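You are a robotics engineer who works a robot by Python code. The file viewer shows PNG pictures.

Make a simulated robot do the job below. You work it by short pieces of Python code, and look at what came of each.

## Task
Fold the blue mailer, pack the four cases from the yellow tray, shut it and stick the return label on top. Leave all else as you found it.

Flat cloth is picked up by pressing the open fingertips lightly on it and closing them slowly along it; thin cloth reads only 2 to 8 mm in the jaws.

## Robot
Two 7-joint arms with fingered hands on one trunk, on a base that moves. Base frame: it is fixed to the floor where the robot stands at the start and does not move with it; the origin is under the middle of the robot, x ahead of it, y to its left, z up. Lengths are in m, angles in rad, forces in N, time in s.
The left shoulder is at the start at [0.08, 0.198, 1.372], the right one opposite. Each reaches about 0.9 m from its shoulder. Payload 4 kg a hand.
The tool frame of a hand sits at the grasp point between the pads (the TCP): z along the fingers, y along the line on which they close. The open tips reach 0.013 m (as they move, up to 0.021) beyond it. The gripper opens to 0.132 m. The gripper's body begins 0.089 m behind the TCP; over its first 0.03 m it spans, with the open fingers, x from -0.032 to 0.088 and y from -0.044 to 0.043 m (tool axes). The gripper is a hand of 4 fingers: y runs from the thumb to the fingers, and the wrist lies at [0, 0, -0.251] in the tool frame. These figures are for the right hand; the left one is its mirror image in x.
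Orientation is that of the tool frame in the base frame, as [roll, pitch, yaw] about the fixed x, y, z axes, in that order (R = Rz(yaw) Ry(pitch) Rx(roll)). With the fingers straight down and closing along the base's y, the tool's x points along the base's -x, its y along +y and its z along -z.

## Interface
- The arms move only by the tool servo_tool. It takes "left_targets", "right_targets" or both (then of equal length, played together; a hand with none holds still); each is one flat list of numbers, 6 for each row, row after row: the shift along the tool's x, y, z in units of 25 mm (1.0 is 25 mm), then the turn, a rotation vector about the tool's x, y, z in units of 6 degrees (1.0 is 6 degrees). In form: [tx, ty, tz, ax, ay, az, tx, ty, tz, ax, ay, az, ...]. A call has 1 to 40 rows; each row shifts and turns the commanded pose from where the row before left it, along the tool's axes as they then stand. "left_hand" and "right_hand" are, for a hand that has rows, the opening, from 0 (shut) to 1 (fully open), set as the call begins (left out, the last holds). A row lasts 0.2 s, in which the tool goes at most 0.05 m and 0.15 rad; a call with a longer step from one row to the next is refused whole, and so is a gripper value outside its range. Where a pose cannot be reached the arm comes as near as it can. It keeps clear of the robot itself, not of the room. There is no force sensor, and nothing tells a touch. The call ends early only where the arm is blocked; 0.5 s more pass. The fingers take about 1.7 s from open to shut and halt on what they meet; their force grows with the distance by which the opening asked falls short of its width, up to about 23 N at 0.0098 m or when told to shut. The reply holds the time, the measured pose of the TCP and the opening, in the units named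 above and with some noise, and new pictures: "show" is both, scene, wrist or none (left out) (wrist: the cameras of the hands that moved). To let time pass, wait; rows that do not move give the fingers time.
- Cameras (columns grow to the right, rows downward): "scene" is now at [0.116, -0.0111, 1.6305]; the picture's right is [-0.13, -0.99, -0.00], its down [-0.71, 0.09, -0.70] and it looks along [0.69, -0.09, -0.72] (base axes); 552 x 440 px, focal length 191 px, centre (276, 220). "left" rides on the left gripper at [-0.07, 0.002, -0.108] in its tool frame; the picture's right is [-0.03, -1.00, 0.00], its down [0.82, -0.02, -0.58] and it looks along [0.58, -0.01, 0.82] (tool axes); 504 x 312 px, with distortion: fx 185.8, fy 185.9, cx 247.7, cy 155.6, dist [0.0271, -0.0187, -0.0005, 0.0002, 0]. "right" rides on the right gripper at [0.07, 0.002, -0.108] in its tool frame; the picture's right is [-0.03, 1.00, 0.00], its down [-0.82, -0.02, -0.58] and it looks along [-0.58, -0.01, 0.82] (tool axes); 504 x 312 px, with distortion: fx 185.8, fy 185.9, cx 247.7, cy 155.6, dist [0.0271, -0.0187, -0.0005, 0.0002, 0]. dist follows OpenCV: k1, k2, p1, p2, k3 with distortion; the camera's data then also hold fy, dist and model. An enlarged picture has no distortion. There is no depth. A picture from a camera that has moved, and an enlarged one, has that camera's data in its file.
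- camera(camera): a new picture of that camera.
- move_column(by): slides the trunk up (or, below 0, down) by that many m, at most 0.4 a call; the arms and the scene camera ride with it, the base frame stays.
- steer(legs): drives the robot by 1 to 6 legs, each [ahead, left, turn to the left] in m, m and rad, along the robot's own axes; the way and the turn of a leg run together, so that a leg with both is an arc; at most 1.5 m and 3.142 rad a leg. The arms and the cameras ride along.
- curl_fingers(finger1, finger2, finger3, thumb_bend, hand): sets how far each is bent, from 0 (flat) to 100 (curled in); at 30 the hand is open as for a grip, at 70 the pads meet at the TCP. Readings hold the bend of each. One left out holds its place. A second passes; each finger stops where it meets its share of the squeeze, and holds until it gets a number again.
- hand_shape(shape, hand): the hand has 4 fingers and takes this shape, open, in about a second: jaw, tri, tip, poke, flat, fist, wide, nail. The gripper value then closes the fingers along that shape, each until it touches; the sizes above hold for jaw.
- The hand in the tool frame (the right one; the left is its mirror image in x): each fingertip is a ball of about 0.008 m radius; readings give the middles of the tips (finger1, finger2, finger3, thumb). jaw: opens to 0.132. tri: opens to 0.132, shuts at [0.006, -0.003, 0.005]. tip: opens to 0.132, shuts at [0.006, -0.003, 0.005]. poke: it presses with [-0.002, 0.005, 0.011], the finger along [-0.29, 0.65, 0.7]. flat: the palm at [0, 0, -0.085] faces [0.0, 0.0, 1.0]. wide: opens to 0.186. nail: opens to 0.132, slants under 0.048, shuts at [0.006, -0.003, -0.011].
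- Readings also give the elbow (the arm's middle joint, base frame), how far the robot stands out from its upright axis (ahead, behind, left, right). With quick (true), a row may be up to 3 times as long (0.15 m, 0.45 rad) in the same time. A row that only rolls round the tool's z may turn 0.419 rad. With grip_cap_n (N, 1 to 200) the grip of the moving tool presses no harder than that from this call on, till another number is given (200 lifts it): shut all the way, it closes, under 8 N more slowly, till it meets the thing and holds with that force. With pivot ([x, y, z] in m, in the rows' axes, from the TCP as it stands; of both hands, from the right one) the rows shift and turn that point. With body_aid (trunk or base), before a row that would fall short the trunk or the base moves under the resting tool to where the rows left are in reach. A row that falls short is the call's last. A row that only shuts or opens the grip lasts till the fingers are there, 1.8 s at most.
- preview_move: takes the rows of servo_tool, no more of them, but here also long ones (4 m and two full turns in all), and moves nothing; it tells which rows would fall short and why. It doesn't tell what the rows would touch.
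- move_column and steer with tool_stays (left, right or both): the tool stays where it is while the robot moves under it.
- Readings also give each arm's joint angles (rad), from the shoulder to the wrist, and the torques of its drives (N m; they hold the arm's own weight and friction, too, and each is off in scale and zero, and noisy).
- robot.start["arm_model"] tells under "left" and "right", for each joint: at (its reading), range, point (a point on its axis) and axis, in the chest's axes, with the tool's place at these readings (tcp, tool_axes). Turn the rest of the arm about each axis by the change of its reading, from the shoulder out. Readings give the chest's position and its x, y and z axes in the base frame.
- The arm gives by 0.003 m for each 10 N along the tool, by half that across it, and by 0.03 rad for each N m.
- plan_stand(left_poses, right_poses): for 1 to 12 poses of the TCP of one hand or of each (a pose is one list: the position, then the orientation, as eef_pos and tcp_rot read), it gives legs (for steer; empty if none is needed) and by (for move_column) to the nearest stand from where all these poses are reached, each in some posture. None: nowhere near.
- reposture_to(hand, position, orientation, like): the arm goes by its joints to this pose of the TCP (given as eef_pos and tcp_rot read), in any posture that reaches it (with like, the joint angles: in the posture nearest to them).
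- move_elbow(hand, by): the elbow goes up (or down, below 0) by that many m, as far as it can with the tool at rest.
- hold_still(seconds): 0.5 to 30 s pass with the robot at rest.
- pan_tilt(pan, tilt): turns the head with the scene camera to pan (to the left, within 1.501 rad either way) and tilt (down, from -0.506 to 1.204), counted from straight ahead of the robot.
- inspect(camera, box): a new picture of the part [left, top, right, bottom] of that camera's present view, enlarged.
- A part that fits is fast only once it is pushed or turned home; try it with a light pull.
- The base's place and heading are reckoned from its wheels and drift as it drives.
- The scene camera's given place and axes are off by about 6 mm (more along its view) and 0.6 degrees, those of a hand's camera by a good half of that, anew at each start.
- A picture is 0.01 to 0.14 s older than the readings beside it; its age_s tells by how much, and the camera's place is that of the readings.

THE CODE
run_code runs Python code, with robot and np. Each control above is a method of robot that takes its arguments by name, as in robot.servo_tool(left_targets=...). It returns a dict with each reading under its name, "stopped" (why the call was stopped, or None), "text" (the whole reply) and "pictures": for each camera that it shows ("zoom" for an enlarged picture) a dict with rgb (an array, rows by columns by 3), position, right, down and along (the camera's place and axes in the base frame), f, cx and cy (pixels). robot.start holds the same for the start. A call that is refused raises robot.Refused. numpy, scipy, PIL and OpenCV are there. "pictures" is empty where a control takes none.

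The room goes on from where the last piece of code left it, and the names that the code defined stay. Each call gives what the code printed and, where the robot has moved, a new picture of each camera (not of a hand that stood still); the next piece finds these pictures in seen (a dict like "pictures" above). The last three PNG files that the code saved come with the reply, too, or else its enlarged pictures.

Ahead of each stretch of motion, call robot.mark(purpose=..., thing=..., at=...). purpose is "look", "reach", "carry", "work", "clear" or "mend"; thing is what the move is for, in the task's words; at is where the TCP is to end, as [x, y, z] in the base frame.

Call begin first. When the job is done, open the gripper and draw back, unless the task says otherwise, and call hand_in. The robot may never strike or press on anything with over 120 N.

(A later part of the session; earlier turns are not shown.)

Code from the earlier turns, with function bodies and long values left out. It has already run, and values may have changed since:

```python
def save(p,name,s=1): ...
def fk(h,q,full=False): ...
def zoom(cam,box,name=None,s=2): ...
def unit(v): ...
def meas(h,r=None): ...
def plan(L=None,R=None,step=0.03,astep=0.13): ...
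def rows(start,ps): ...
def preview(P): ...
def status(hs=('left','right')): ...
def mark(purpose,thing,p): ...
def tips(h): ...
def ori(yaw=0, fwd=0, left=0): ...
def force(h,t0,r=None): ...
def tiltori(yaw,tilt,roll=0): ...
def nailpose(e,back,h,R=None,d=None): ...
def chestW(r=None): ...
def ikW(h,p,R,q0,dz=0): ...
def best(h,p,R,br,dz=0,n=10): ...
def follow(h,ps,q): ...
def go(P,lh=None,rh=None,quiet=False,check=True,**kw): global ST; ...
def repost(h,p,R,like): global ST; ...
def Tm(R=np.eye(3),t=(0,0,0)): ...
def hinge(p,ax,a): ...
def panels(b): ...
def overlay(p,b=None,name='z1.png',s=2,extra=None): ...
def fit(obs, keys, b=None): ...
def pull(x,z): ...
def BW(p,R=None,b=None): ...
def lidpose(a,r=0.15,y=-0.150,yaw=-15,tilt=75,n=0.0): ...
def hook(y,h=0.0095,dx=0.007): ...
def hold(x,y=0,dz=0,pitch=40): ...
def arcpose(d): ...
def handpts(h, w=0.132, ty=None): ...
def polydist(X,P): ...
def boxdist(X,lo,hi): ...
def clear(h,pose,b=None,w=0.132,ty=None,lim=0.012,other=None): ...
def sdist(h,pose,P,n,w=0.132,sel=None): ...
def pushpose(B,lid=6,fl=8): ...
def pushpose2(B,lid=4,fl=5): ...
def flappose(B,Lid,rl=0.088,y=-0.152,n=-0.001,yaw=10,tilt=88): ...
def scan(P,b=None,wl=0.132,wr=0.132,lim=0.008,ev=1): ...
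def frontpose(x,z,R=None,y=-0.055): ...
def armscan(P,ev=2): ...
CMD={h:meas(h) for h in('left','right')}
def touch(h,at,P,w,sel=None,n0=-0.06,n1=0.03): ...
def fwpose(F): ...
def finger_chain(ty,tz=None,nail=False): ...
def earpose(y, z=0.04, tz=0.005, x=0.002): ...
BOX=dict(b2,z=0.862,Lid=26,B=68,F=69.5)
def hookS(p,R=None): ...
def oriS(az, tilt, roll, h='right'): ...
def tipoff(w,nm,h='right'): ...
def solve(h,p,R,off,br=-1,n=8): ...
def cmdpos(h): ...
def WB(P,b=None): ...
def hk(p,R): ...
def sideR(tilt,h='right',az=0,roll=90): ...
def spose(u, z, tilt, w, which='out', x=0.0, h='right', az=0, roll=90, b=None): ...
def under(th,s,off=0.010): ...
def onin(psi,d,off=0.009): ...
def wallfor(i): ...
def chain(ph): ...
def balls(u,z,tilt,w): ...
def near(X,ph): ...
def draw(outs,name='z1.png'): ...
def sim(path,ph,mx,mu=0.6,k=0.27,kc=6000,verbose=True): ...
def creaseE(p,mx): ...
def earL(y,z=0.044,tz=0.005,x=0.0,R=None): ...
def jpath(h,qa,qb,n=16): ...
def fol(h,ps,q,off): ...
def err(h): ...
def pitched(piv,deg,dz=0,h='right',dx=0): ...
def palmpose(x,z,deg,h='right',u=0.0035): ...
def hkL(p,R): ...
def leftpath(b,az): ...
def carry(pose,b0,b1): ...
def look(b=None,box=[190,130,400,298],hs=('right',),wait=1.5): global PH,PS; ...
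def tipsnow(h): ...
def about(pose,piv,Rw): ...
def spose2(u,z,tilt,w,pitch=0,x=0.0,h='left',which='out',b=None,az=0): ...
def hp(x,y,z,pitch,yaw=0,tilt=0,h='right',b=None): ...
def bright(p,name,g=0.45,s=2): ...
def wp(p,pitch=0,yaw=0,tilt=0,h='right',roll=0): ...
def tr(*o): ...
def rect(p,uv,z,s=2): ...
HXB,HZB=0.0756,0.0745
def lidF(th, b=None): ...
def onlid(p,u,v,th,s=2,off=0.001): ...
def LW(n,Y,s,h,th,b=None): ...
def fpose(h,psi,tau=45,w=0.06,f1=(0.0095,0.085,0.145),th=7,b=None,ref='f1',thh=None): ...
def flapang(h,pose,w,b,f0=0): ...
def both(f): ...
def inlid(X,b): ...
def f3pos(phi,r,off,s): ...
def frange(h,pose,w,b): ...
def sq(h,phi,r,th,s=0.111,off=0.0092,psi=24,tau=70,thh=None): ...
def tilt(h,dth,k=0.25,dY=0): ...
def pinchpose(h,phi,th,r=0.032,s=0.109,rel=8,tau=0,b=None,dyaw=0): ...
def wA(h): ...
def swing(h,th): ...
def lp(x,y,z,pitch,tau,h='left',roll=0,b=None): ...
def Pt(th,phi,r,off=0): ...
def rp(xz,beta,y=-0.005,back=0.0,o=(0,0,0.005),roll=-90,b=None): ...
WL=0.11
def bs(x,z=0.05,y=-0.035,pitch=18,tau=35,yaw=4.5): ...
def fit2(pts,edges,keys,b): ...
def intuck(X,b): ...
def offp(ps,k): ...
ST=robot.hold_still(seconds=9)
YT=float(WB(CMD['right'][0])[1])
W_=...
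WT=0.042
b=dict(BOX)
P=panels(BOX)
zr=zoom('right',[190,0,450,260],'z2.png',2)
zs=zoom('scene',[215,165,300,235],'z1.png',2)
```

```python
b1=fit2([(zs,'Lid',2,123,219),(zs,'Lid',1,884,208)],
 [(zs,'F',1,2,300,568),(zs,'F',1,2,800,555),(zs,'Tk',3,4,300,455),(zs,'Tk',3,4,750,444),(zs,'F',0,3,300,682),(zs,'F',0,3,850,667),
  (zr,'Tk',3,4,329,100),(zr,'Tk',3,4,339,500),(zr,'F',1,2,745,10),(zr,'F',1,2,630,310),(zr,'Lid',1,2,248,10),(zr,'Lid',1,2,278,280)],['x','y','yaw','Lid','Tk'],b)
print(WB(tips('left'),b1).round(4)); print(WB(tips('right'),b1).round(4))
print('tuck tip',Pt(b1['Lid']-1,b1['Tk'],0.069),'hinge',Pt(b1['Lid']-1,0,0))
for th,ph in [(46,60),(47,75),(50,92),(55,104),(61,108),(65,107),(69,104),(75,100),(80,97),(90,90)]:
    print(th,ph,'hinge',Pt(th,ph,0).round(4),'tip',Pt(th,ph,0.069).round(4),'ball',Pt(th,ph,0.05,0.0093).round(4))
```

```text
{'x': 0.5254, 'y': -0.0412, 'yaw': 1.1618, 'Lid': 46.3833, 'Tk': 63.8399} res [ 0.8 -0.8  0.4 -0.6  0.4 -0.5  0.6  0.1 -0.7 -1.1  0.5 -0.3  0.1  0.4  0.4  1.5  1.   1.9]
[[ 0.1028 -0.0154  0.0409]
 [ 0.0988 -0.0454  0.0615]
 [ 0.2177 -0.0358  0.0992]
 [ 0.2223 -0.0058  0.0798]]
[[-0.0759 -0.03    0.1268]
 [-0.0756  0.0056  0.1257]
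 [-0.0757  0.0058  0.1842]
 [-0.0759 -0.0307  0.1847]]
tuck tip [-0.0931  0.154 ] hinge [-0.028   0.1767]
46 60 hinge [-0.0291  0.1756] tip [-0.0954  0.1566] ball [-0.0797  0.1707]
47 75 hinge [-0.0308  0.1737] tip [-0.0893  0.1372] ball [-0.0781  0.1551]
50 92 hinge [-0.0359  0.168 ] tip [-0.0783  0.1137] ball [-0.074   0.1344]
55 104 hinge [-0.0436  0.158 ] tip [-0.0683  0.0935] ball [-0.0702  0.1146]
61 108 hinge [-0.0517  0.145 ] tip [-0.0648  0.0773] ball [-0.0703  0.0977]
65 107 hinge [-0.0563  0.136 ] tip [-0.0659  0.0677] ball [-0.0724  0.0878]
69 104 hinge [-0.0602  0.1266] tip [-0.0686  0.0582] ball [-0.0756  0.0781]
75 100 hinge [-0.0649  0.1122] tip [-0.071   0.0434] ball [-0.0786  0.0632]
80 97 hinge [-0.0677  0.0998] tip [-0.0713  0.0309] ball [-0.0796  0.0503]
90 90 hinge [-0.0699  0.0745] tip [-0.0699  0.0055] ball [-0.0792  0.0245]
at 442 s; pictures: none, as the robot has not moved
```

```python
BOX_old=dict(BOX); BOX.update(b1); BOX['Tk']=63
print(clear('left',meas('left'),BOX,w=WL,lim=0.03))
S,lab=handpts('left',WL);X=WB(S[:,:3]@meas('left')[1].T+meas('left')[0])
for i in np.argsort(X[:,0]-S[:,3])[:10]: print(lab[i],X[i].round(3),round(X[i,0]-S[i,3],4))
t=WT/2+0.008
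def lidgap(P,th):
    tt=np.radians(th);d=np.array(P)-[HXB,HZB];return d@[np.cos(tt),np.sin(tt)]-0.0093, d@[-np.sin(tt),np.cos(tt)]
a0=45.4+63
for be in (45,50):
  print('beta',be)
  for th,ph in [(45.4,63),(46.5,76),(50,92),(55,104),(60,108),(64,107.5),(67,106)]:
    r=0.056-np.radians(th+ph-a0)*0.008
    lo=Pt(th,ph,r,0.0093);up=lo+2*t*np.array([np.cos(np.radians(be)),np.sin(np.radians(be))])
    bb=dict(BOX,Lid=th+1,Tk=ph)
    print(th,ph,round(r,4),'lo',lo.round(4),'tip',Pt(th,ph,0.069).round(4),'lidgap',np.round(lidgap(up,th),4),clear('right',rp(lo,be,-0.03,o=(0,t,0.005)),bb,w=WT,lim=0.01,other=('left',CMD['left'],WL)))
```

```text
{'B': ('f21', 4), 'Lid': ('f21', 4)}
wrist [0.085 0.117 0.269] 0.0368
wrist [0.092 0.102 0.249] 0.0445
wrist [0.1   0.088 0.23 ] 0.0519
neck [0.109 0.072 0.207] 0.0747
f20 [ 0.088 -0.013  0.108] 0.0757
body [0.091 0.027 0.172] 0.076
f21 [ 0.088 -0.016  0.102] 0.0765
f21 [ 0.089 -0.02   0.097] 0.0773
f20 [ 0.09  -0.007  0.117] 0.0781
f21 [ 0.089 -0.024  0.091] 0.0781
beta 45
45.4 63 0.056 lo [-0.0841  0.1678] tip [-0.0935  0.1549] lidgap [0.003  0.1788] {'Tk': ('f1tip', 1)}
46.5 76 0.054 lo [-0.0805  0.1535] tip [-0.0881  0.1376] lidgap [-0.0015  0.1661] {'Tk': ('f1tip', 1)}
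50 92 0.0513 lo [-0.0748  0.1333] tip [-0.0783  0.1137] lidgap [-0.0031  0.1479] {'Lid': ('f3tip', -2), 'Tk': ('f3tip', -2)}
55 104 0.0489 lo [-0.0698  0.1156] tip [-0.0683  0.0935] lidgap [-0.0019  0.1326] {'Lid': ('f3tip', -1), 'Tk': ('f1tip', 0)}
60 108 0.0477 lo [-0.0694  0.1025] tip [-0.0648  0.0798] lidgap [-0.0015  0.1246] {'Lid': ('f3tip', -1), 'Tk': ('f2tip', 0)}
64 107.5 0.0472 lo [-0.0713  0.093 ] tip [-0.0654  0.07  ] lidgap [-0.0023  0.1213] {'F': ('f12', 10), 'Lid': ('thtip', -1), 'Tk': ('f1tip', 0)}
67 106 0.047 lo [-0.0733  0.0859] tip [-0.0667  0.0629] lidgap [-0.0032  0.1198] {'F': ('f22', 3), 'Lid': ('thtip', -2), 'Tk': ('f1tip', 0)}
beta 50
45.4 63 0.056 lo [-0.0841  0.1678] tip [-0.0935  0.1549] lidgap [0.0028 0.1839] {'Tk': ('f1tip', 1)}
46.5 76 0.054 lo [-0.0805  0.1535] tip [-0.0881  0.1376] lidgap [-0.0016  0.1711] {'Tk': ('f1tip', 1)}
50 92 0.0513 lo [-0.0748  0.1333] tip [-0.0783  0.1137] lidgap [-0.0029  0.153 ] {'Lid': ('f3tip', 1), 'Tk': ('f2tip', 1)}
55 104 0.0489 lo [-0.0698  0.1156] tip [-0.0683  0.0935] lidgap [-0.0013  0.1376] {'Lid': ('thtip', -1), 'Tk': ('f1tip', 0)}
60 108 0.0477 lo [-0.0694  0.1025] tip [-0.0648  0.0798] lidgap [-0.0004  0.1295] {'Lid': ('thtip', 0), 'Tk': ('f2tip', 0)}
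64 107.5 0.0472 lo [-0.0713  0.093 ] tip [-0.0654  0.07  ] lidgap [-0.0008  0.1261] {'F': ('f22', 9), 'Lid': ('thtip', 0), 'Tk': ('f1tip', 0)}
67 106 0.047 lo [-0.0733  0.0859] tip [-0.0667  0.0629] lidgap [-0.0016  0.1245] {'F': ('f12', 2), 'Lid': ('thtip', -1), 'Tk': ('f1tip', 0)}
at 442 s; pictures: none, as the robot has not moved
```

```python
print(ST['left_fingertips'],ST['right_fingertips'])
print(WB(CMD['left'][0]),WB(meas('left')[0]))
WT2=0.046;t2=WT2/2+0.008
YK=-0.028
def lo_pose(xz,be,y=YK): return rp(xz,be,y,o=(0,t2,0.005))
def kpose(th,ph,be=47):
    r=0.056-np.radians(th+ph-a0)*0.008
    return lo_pose(Pt(th,ph,r,0.0093),be)
A=[lo_pose((-0.106,0.129),88,-0.018),lo_pose((-0.112,0.150),76,-0.022),lo_pose((-0.107,0.170),60,-0.026),lo_pose((-0.094,0.176),50),lo_pose(Pt(45.4,63,0.056,0.0113),47)]
K=[kpose(*v) for v in [(45.4,63),(46.5,76),(50,92),(55,104),(60,108),(64,107.5),(66,106.5)]]
PA=plan(R=A,step=0.012,astep=0.1)
scan(PA,BOX,wl=WL,wr=WT2,lim=0.008)
PK=plan(R=A+K,step=0.012,astep=0.1)
armscan(PK,2);preview(PK)
ql=ST['left_joint angles'];print(fk('left',ql,True)[2]+chestW())
```

```text
[[-0.0183, 0.063, 0.0054], [0.0183, 0.0627, 0.0049], [0.0177, -0.0624, 0.0054], [-0.0183, -0.063, 0.0052]] [[0.018, 0.0282, 0.0048], [-0.0176, 0.0295, 0.0052], [-0.0181, -0.029, 0.0051], [0.0184, -0.0297, 0.0048]]
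[ 0.1575 -0.0219  0.0734] [ 0.1589 -0.0228  0.0745]
11 {'right': {'Tk': ('f1tip', 7)}}
12 {'right': {'Tk': ('f1tip', 3)}}
r 0 [ 0.435 -0.058  1.018] [-1.02 -0.44  0.6   1.59 -1.12 -1.19 -1.46] j3 [-0.01 -0.38  1.16] j4 [ 0.02 -0.32  1.  ] 
r 2 [ 0.416 -0.061  1.022] [-1.07 -0.49  0.62  1.65 -1.07 -1.26 -1.47] j3 [-0.01 -0.39  1.17] j4 [ 0.02 -0.34  1.01] 
r 4 [ 0.416 -0.064  1.036] [-1.06 -0.53  0.73  1.71 -0.82 -1.35 -1.66] j3 [-0.01 -0.39  1.17] j4 [ 0.02 -0.33  1.01] 
r 6 [ 0.421 -0.067  1.049] [-1.01 -0.53  0.85  1.74 -0.54 -1.5  -1.82] j3 [-0.02 -0.39  1.17] j4 [ 0.03 -0.31  1.02] 
r 8 [ 0.43  -0.069  1.061] [-0.92 -0.48  0.98  1.7  -0.23 -1.72 -1.92] j3 [-0.02 -0.38  1.17] j4 [ 0.05 -0.29  1.04] 
r 10 [ 0.448 -0.071  1.065] [-0.82 -0.37  1.08  1.57  0.05 -1.93 -1.94] j3 [-0.01 -0.36  1.16] j4 [ 0.08 -0.26  1.05] 
r 12 [ 0.459 -0.071  1.058] [-0.78 -0.33  1.09  1.51  0.12 -1.96 -1.95] j3 [-0.01 -0.35  1.16] j4 [ 0.09 -0.25  1.06] 
r 14 [ 0.461 -0.071  1.049] [-0.77 -0.33  1.07  1.51  0.1  -1.93 -1.96] j3 [-0.01 -0.35  1.16] j4 [ 0.09 -0.26  1.06] 
r 16 [ 0.466 -0.07   1.031] [-0.76 -0.33  1.03  1.5   0.08 -1.87 -1.97] j3 [-0.01 -0.35  1.16] j4 [ 0.09 -0.26  1.05] 
r 18 [ 0.471 -0.07   1.013] [-0.75 -0.33  0.99  1.49  0.05 -1.8  -1.98] j3 [-0.01 -0.35  1.16] j4 [ 0.09 -0.26  1.05] 
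r 20 [ 0.474 -0.07   0.997] [-0.75 -0.33  0.96  1.48  0.03 -1.75 -1.99] j3 [-0.01 -0.35  1.16] j4 [ 0.08 -0.26  1.04] 
r 22 [ 0.472 -0.07   0.981] [-0.75 -0.34  0.93  1.47  0.   -1.7  -1.99] j3 [-0.01 -0.35  1.16] j4 [ 0.08 -0.27  1.04] 
r 23 [ 0.471 -0.07   0.976] [-0.75 -0.34  0.93  1.47 -0.   -1.69 -1.99] j3 [-0.01 -0.35  1.16] j4 [ 0.08 -0.27  1.04] 
24 rows: every row is in reach
right fingertips at the last pose, as now bent (base frame): [[0.759, -0.161, 0.951], [0.752, -0.126, 0.951], [0.791, -0.119, 0.994], [0.798, -0.154, 0.994]]
[[0.0292 0.0799 1.415 ]
 [0.0293 0.0799 1.315 ]
 [0.1372 0.0799 1.1863]
 [0.2977 0.0799 1.1252]
 [0.3994 0.0798 1.1034]
 [0.6048 0.0798 1.1331]
 [0.6268 0.0416 1.0787]]
at 442 s; pictures: scene
```

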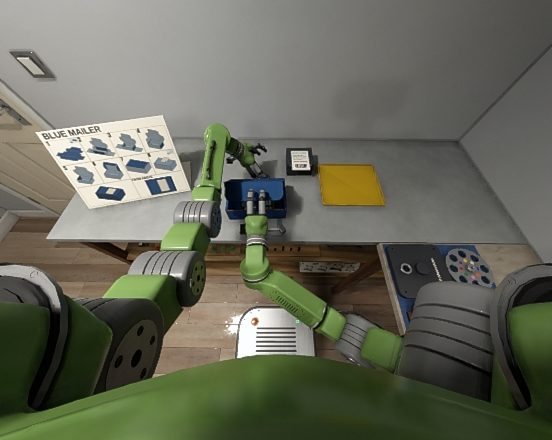

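```python
Lb=(CMD['left'][0]+np.array([-0.003,0,0]),CMD['left'][1])
PA=plan(L=[Lb],R=A,step=0.014,astep=0.12)
mark('reach','the lid\'s tuck flap of the blue mailer',A[-1][0])
go(PA,rh=WT2/0.186)
look(BOX,[200,140,320,236],('right',))
TAU0={h:np.array(ST[h+'_joint torques']) for h in('left','right')}
print(WB(tips('right')).round(4))
```

```text
left pos [ 0.6805 -0.0604  0.9353] err mm [ 0.2 -0.5 -0.1] rot err deg [-0.3 -0.  -0.2] w 0.11 q [0.0, 0.67, 0.316, 0.74, 1.089, -1.655, -2.651] tau [-0.51, 19.61, 12.35, 6.47, 0.66, 0.5, 0.07]
right pos [ 0.4592 -0.0718  1.0567] err mm [ 0.4 -1.2 -1.1] rot err deg [-0.1 -0.2 -0.1] w 0.0463 q [-0.78, -0.339, 1.103, 1.504, 0.106, -1.948, -1.955] tau [-0.03, 12.47, 8.85, 5.95, -0.41, 0.34, -0.14]
[[-0.0836 -0.0474  0.1684]
 [-0.0844 -0.0108  0.1689]
 [-0.0423 -0.0119  0.214 ]
 [-0.042  -0.0467  0.2141]]
at 445 s; pictures: scene, right, left, z1.png, z2.png
```

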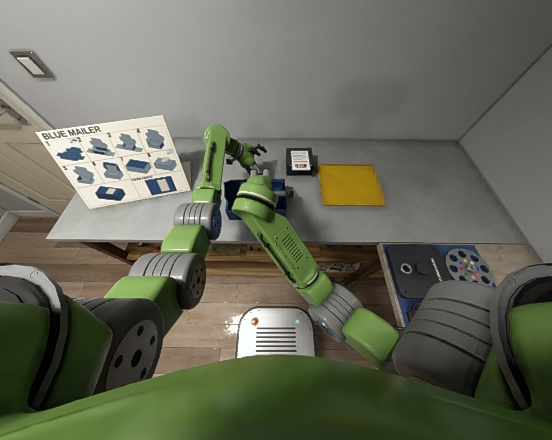

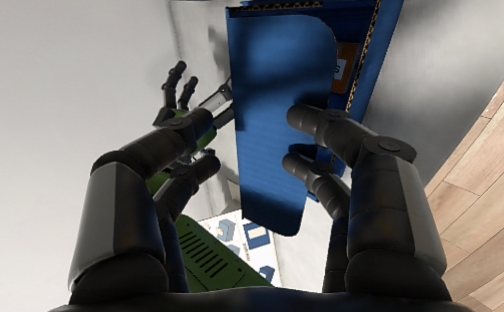

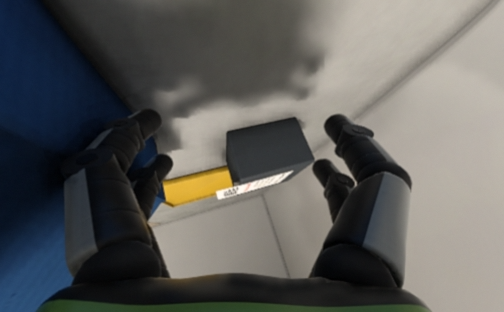

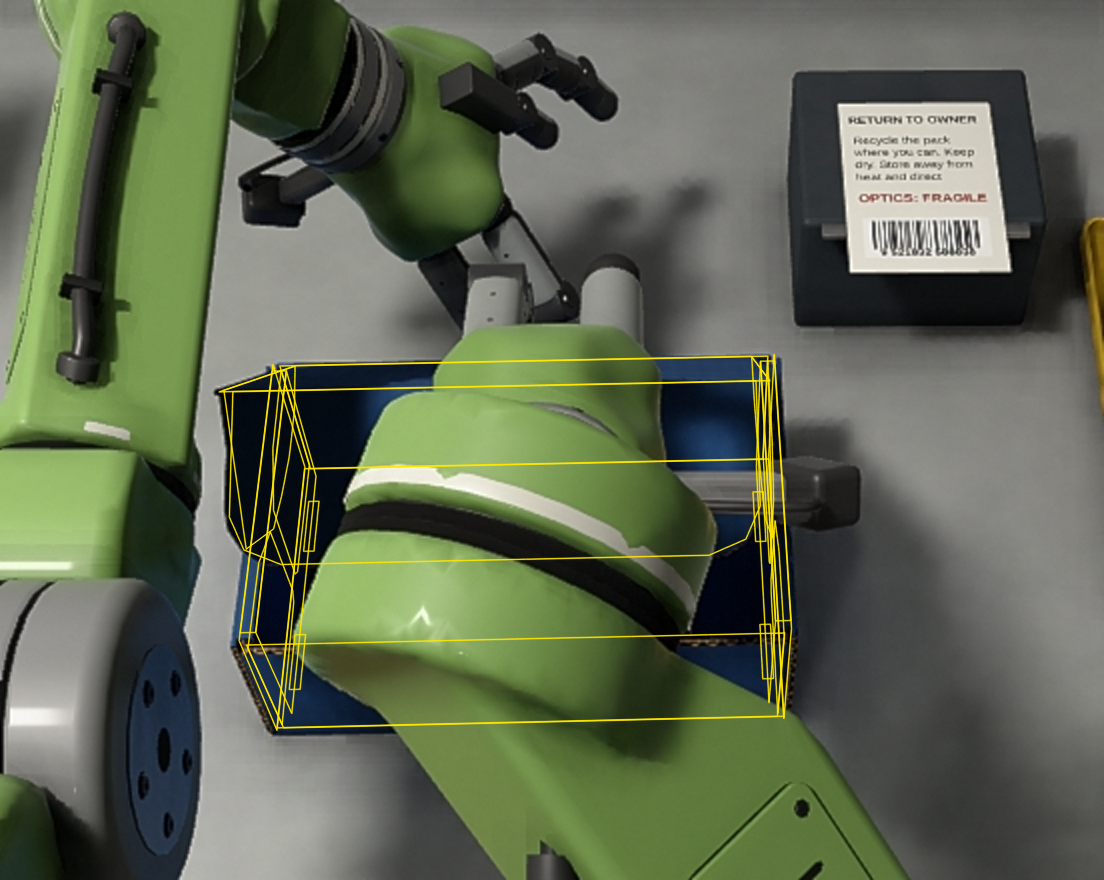

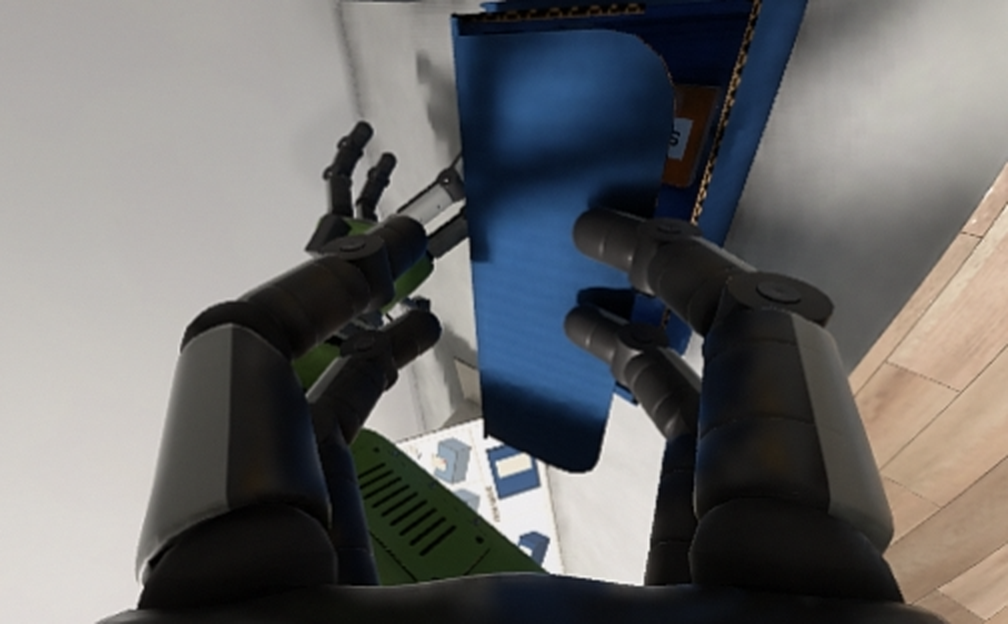

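```python
mark('work','tuck the lid\'s flap into the blue mailer',K[3][0])
go(plan(R=K[1:4],step=0.009))
b=dict(BOX,Lid=56,Tk=104)
look(b,[200,140,320,236],('right',),wait=0.6)
overlay(PH['right'],b,'z3.png',2)
print(WB(tips('right')).round(4),force('right',TAU0['right']).round(1),force('left',TAU0['left']).round(1))
```

```text
right pos [ 0.4738 -0.071   1.0042] err mm [ 0.1 -0.7  0.5] rot err deg [-0.2 -0.2 -0.2] w 0.0465 q [-0.749, -0.332, 0.993, 1.463, 0.031, -1.761, -1.995] tau [0.03, 11.31, 8.28, 5.55, -0.37, 0.34, -0.13]
[[-0.069  -0.0469  0.1159]
 [-0.0707 -0.0102  0.1154]
 [-0.0277 -0.0114  0.1615]
 [-0.0275 -0.0462  0.1617]] [-0.9 -0.   1.5] [ 1.8 -0.7 -0.5]
at 447 s; pictures: scene, right, z1.png, z2.png, z3.png
```

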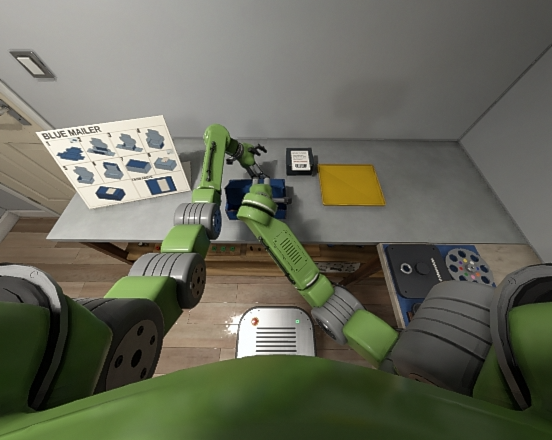

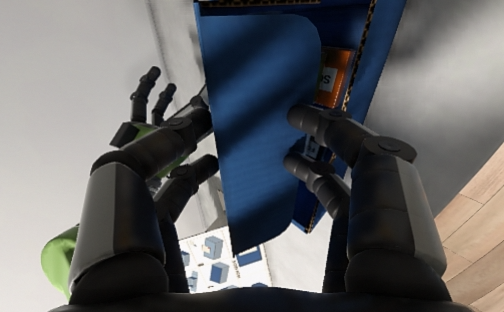

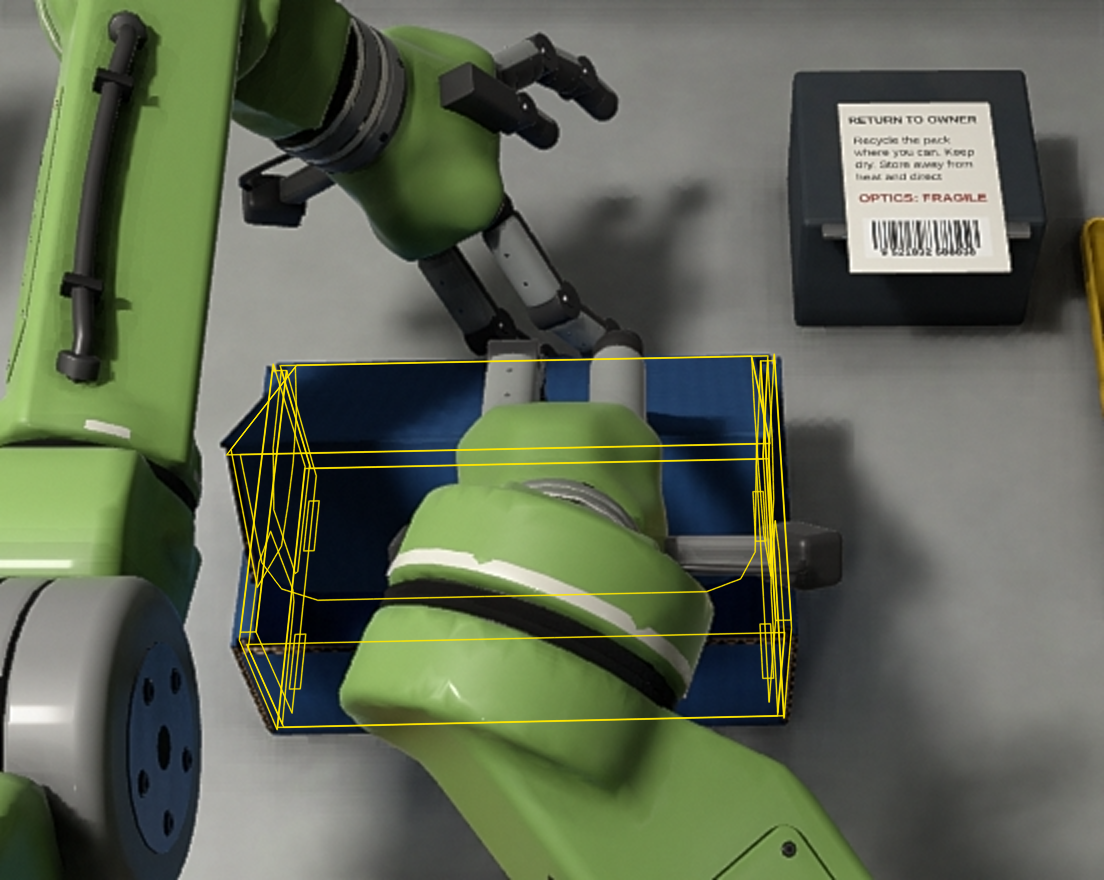

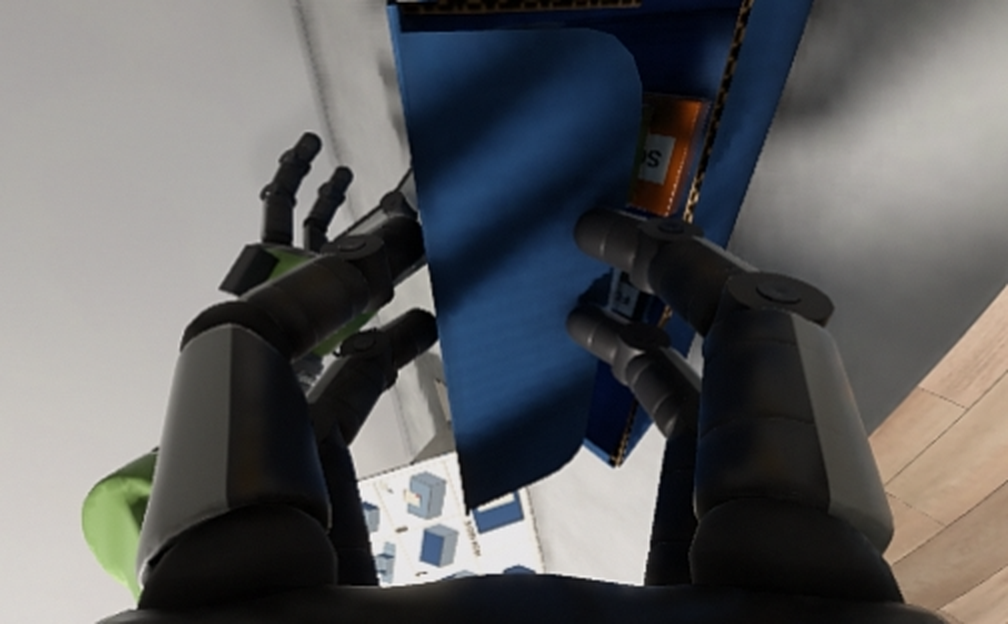

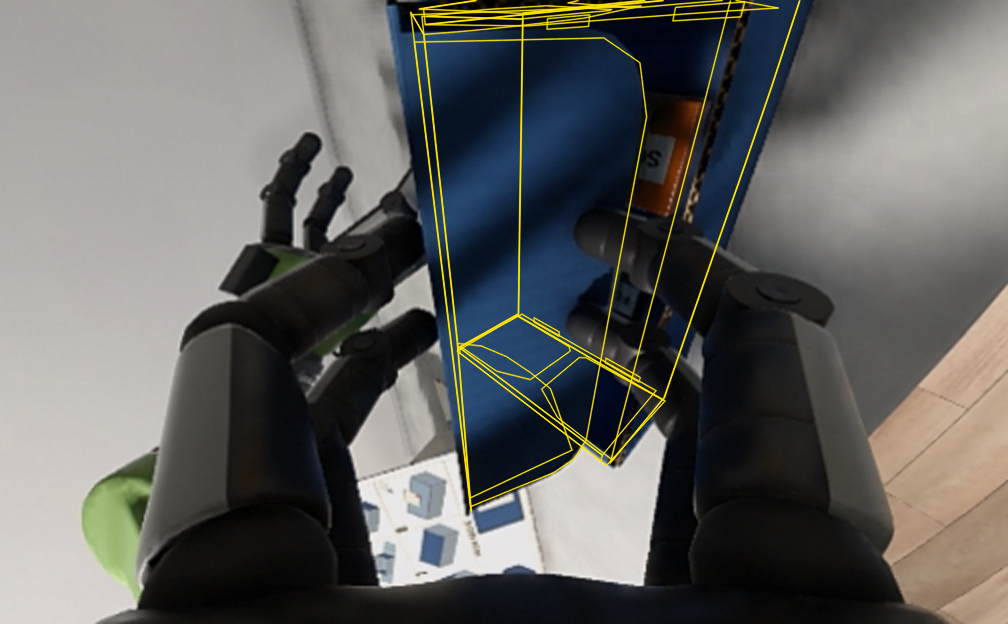

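```python
mark('work','tuck the lid\'s flap into the blue mailer',K[-1][0])
go(plan(R=K[4:],step=0.008))
b=dict(BOX,Lid=66,Tk=106)
look(b,[200,140,320,236],('right',),wait=0.6)
overlay(PH['right'],b,'z3.png',2)
print(WB(tips('right')).round(4),force('right',TAU0['right']).round(1),force('left',TAU0['left']).round(1))
```

```text
right pos [ 0.4702 -0.0702  0.9757] err mm [-0.6  0.2 -0.6] rot err deg [-0.2 -0.1 -0. ] w 0.0469 q [-0.757, -0.354, 0.944, 1.461, -0.016, -1.679, -1.988] tau [-0.19, 10.46, 8.18, 5.82, -0.19, 0.52, -0.06]
[[-0.074  -0.0456  0.0867]
 [-0.074  -0.0092  0.0868]
 [-0.0313 -0.0105  0.1329]
 [-0.0313 -0.047   0.1333]] [-1.1 -0.8  2. ] [1.5 0.  0.1]
at 448 s; pictures: scene, right, z1.png, z2.png, z3.png
```

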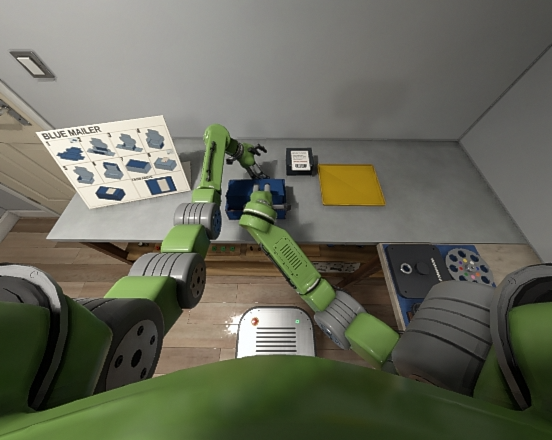

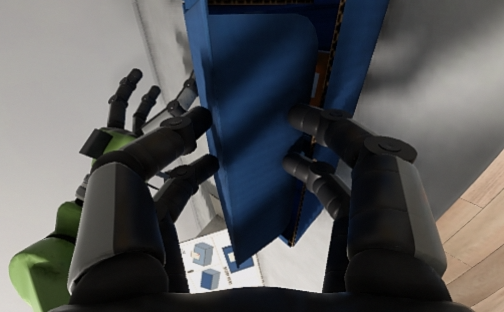

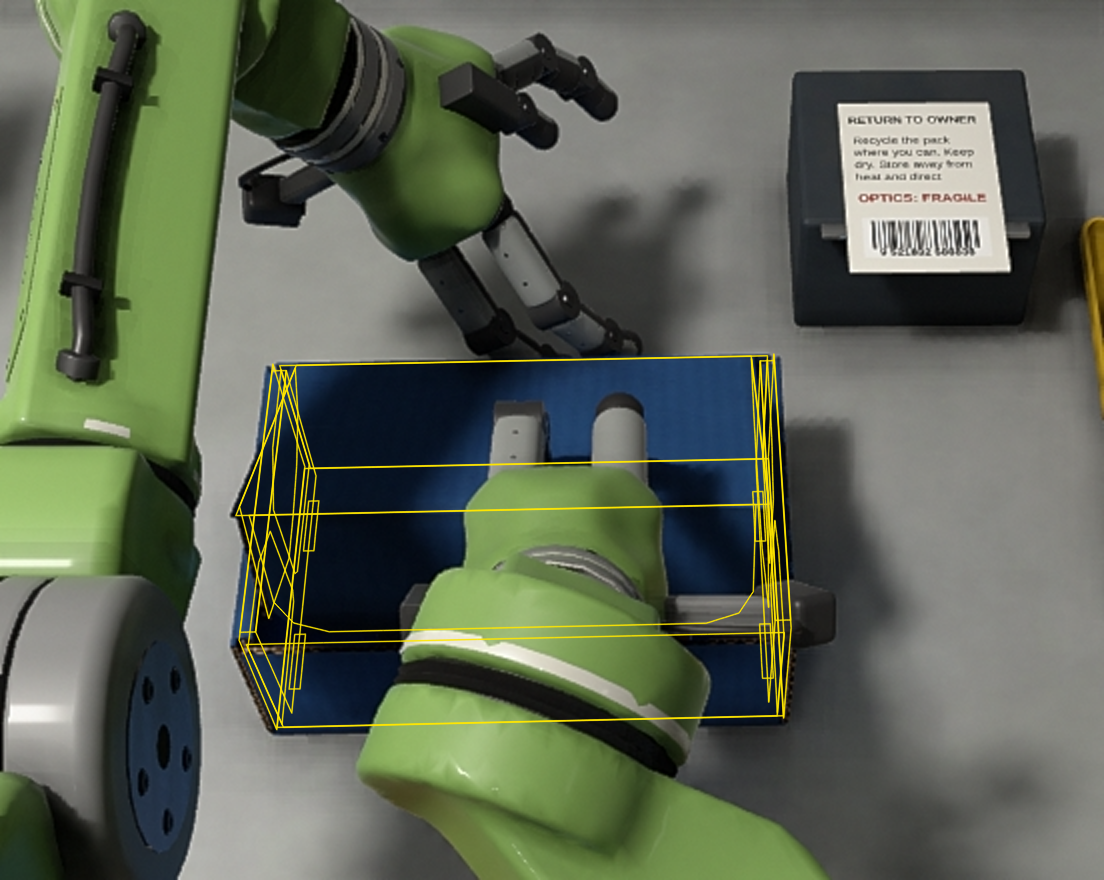

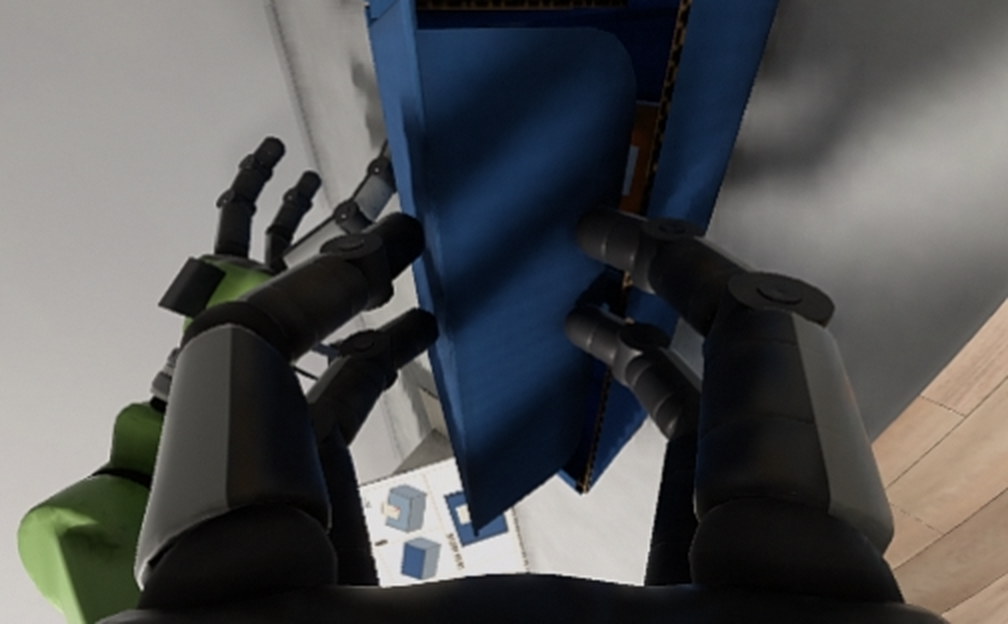

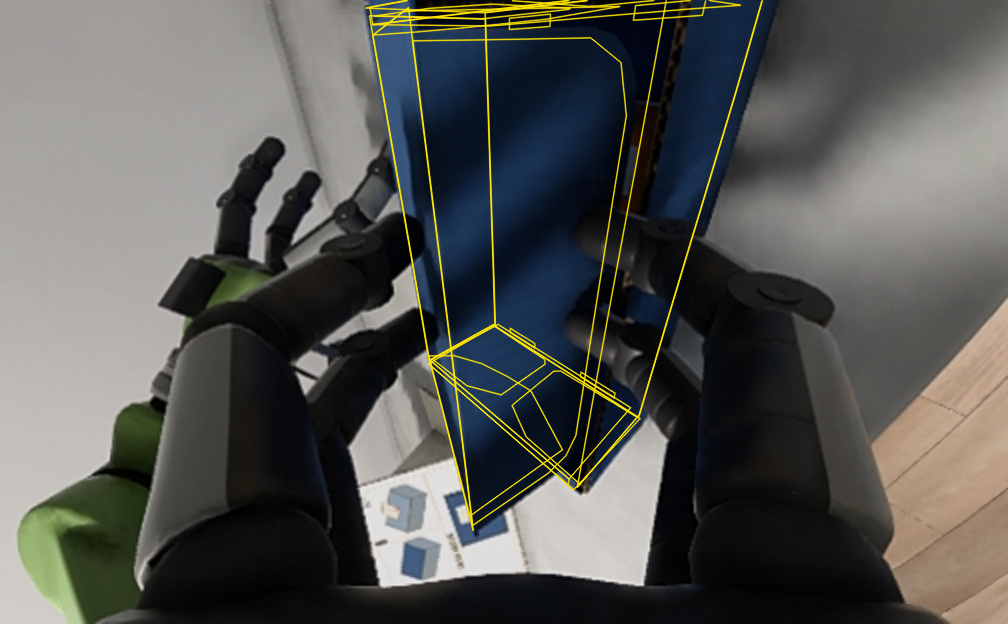

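```python
def up_pose(th,be,s=0.122,y=YK,off=0.0093):
    tt=np.radians(th);xz=np.array([HXB,HZB])+s*np.array([-np.sin(tt),np.cos(tt)])+off*np.array([np.cos(tt),np.sin(tt)])
    return rp(xz,be,y,o=(0,-t2,0.005))
SH=[(67,43),(70,36),(75,31),(82,30),(87,30),(90,30)]
U=[up_pose(*v) for v in SH]
for (th,be),u in zip(SH,U):
    print(th,be,u[0].round(4),clear('right',u,dict(BOX,Lid=th+1,Tk=np.interp(th,[65,75,90],[98,97,90])),w=WT2,lim=0.015,other=('left',CMD['left'],WL)))
PU=plan(R=U,step=0.008,astep=0.07);armscan(PU,2);preview(PU)
```

```text
67 43 [ 0.4669 -0.0704  0.9752] {'F': ('f2tip', 6), 'Lid': ('thtip', 1), 'Tk': ('f1tip', -1)}
70 36 [ 0.4621 -0.0705  0.9728] {'F': ('f1tip', 8), 'Lid': ('thtip', 1), 'Tk': ('f1tip', 8)}
75 31 [ 0.457  -0.0706  0.9654] {'F': ('f2tip', 10), 'Lid': ('f3tip', 1), 'Tk': ('f1tip', 15)}
82 30 [ 0.4528 -0.0707  0.9515] {'F': ('f2tip', 12), 'Lid': ('thtip', 1)}
87 30 [ 0.4509 -0.0708  0.941 ] {'F': ('f2tip', 14), 'Lid': ('f3tip', 1)}
90 30 [ 0.4503 -0.0708  0.9346] {'F': ('f2tip', 15), 'Lid': ('f3tip', 1)}
r 0 [ 0.467 -0.07   0.975] [-0.74 -0.34  0.98  1.43  0.08 -1.77 -1.97] j3 [-0.01 -0.35  1.16] j4 [ 0.08 -0.27  1.04] 
r 2 [ 0.462 -0.071  0.973] [-0.7  -0.29  1.03  1.35  0.24 -1.92 -1.94] j3 [-0.01 -0.35  1.15] j4 [ 0.1  -0.26  1.05] 
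r 4 [ 0.457 -0.071  0.965] [-0.68 -0.27  1.06  1.29  0.35 -2.01 -1.91] j3 [-0.01 -0.34  1.15] j4 [ 0.11 -0.25  1.06] 
r 6 [ 0.453 -0.071  0.952] [-0.68 -0.28  1.05  1.29  0.35 -1.99 -1.91] j3 [-0.01 -0.34  1.15] j4 [ 0.1  -0.25  1.06] 
r 8 [ 0.451 -0.071  0.941] [-0.69 -0.28  1.03  1.29  0.33 -1.96 -1.91] j3 [-0.01 -0.34  1.15] j4 [ 0.1  -0.26  1.05] 
r 9 [ 0.45  -0.071  0.935] [-0.69 -0.29  1.01  1.29  0.32 -1.94 -1.92] j3 [-0.01 -0.35  1.15] j4 [ 0.1  -0.26  1.05] 
10 rows: every row is in reach
right fingertips at the last pose, as now bent (base frame): [[0.729, -0.167, 0.914], [0.724, -0.131, 0.914], [0.777, -0.122, 0.945], [0.783, -0.158, 0.945]]
at 448 s; pictures: scene
```

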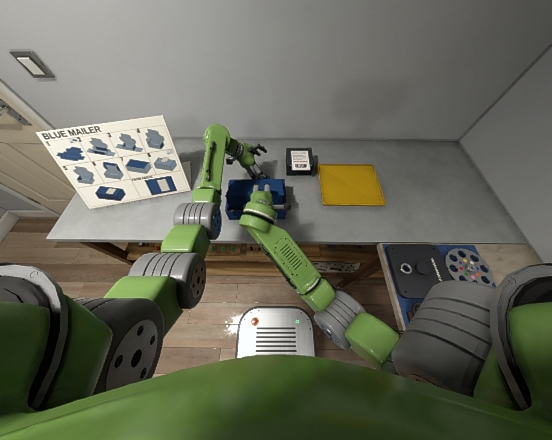

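```python
mark('work','shut the lid of the blue mailer',U[-1][0])
go(plan(R=U[:4],step=0.008,astep=0.07))
f=force('right',TAU0['right']);print(f.round(1),WB(tips('right')).round(4))
e=meas('right')[0]-CMD['right'][0]
if f[2]<8 and e[2]<0.004:
    go(plan(R=U[4:],step=0.006))
    print(force('right',TAU0['right']).round(1),WB(tips('right')).round(4))
b=dict(BOX,Lid=91,Tk=90)
look(None,[200,140,320,236],('right',),wait=0.6)
overlay(PH['right'],b,'z3.png',2)
```

```text
right pos [ 0.4528 -0.0724  0.9501] err mm [-0.  -1.7 -1.4] rot err deg [-0.1 -0.3 -0.1] w 0.0456 q [-0.686, -0.262, 1.012, 1.319, 0.346, -2.004, -1.908] tau [-0.24, 12.09, 8.38, 5.64, -0.06, -0.07, -0.13]
[ 4.3  0.8 -0.8] [[-0.0977 -0.0475  0.0677]
 [-0.0984 -0.011   0.0677]
 [-0.0443 -0.0124  0.0995]
 [-0.0443 -0.0476  0.0987]]
right pos [ 0.4513 -0.0715  0.9355] err mm [ 1.  -0.8  0.9] rot err deg [-0.2 -0.3  0. ] w 0.0468 q [-0.689, -0.274, 0.983, 1.325, 0.318, -1.953, -1.922] tau [0.43, 10.2, 7.61, 5.46, -0.25, -0.01, -0.18]
[1.7 1.  2. ] [[-0.0992 -0.0467  0.0531]
 [-0.0999 -0.0102  0.053 ]
 [-0.0458 -0.0114  0.0849]
 [-0.0454 -0.0468  0.0844]]
at 451 s; pictures: scene, right, z1.png, z2.png, z3.png
```

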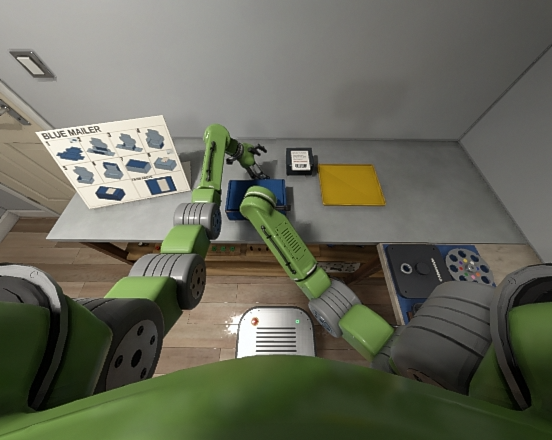

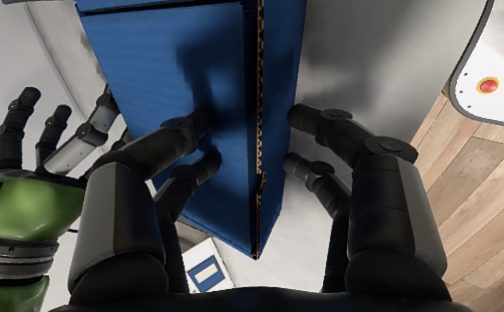

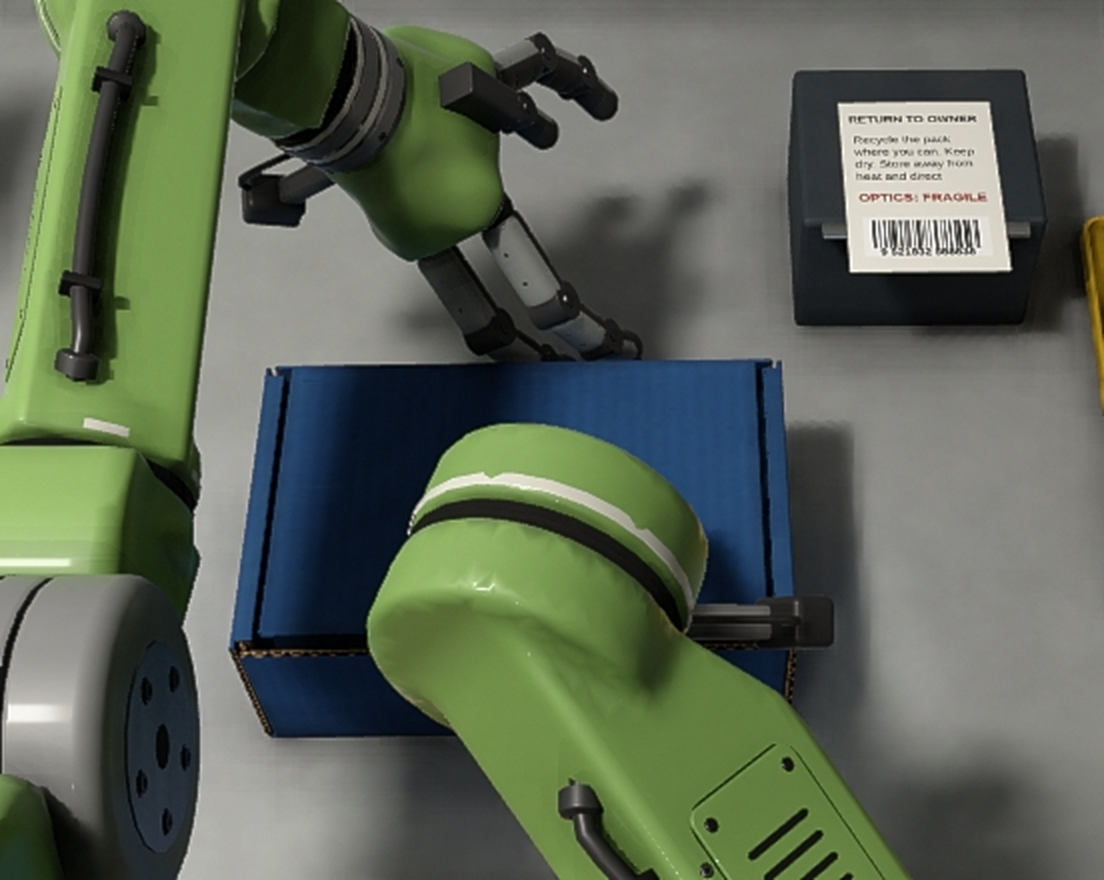

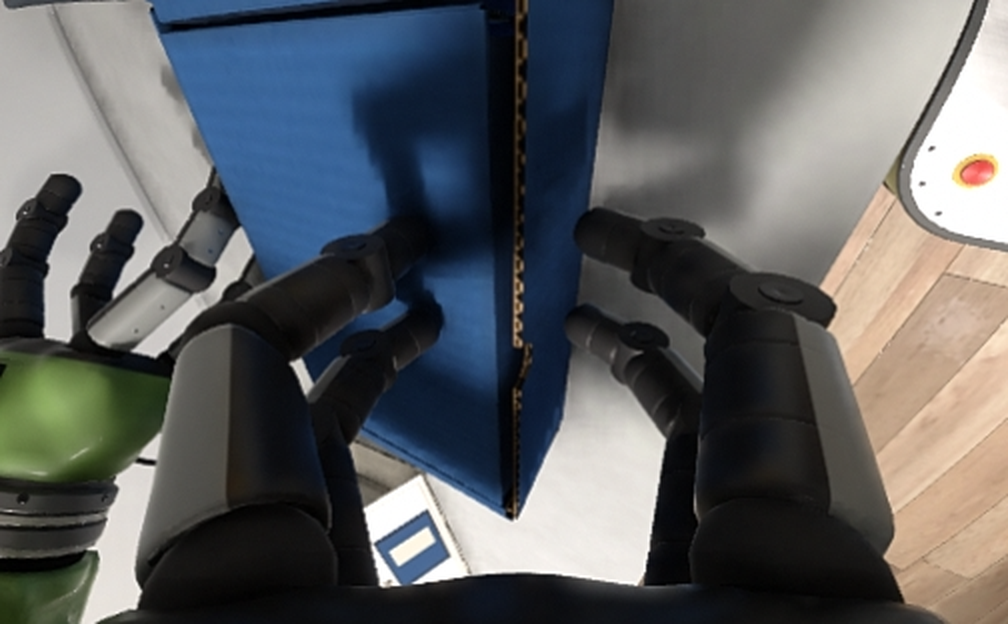

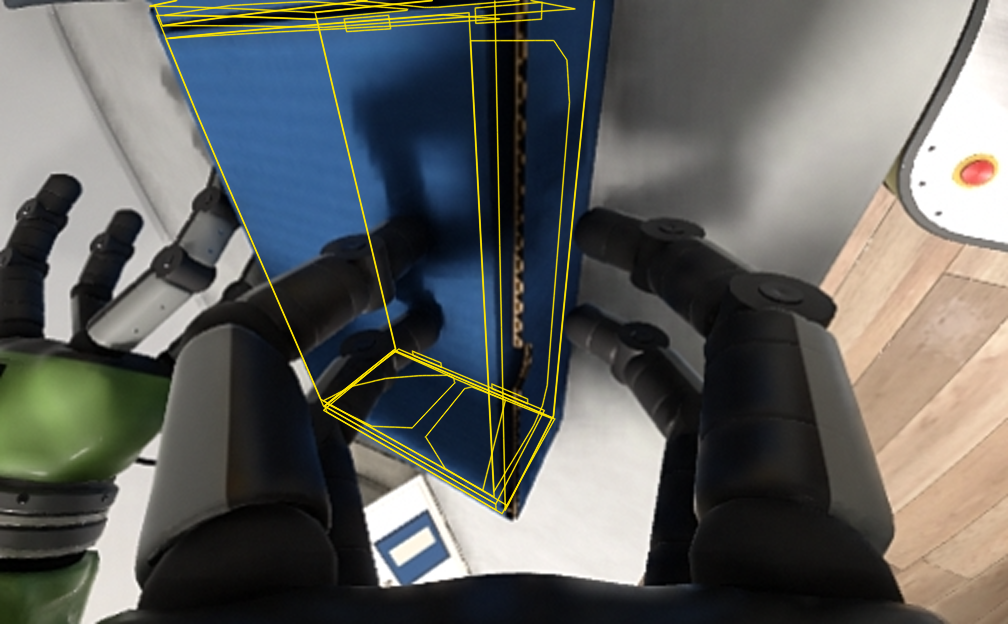

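```python
z1=zoom('right',[190,0,310,74],'z1.png',2); save(dict(z1,rgb=np.clip(z1['rgb']*2.0,0,255).astype(np.uint8)),'z1.png',2)
z2=zoom('right',[200,200,310,268],'z2.png',2); save(dict(z2,rgb=np.clip(z2['rgb']*2.0,0,255).astype(np.uint8)),'z2.png',2)
z3=zoom('scene',[218,172,298,228],'z3.png',2); save(dict(z3,rgb=np.clip(z3['rgb']*1.5,0,255).astype(np.uint8)),'z3.png',2)
```

```text
at 451 s; pictures: z1.png, z2.png, z3.png
```

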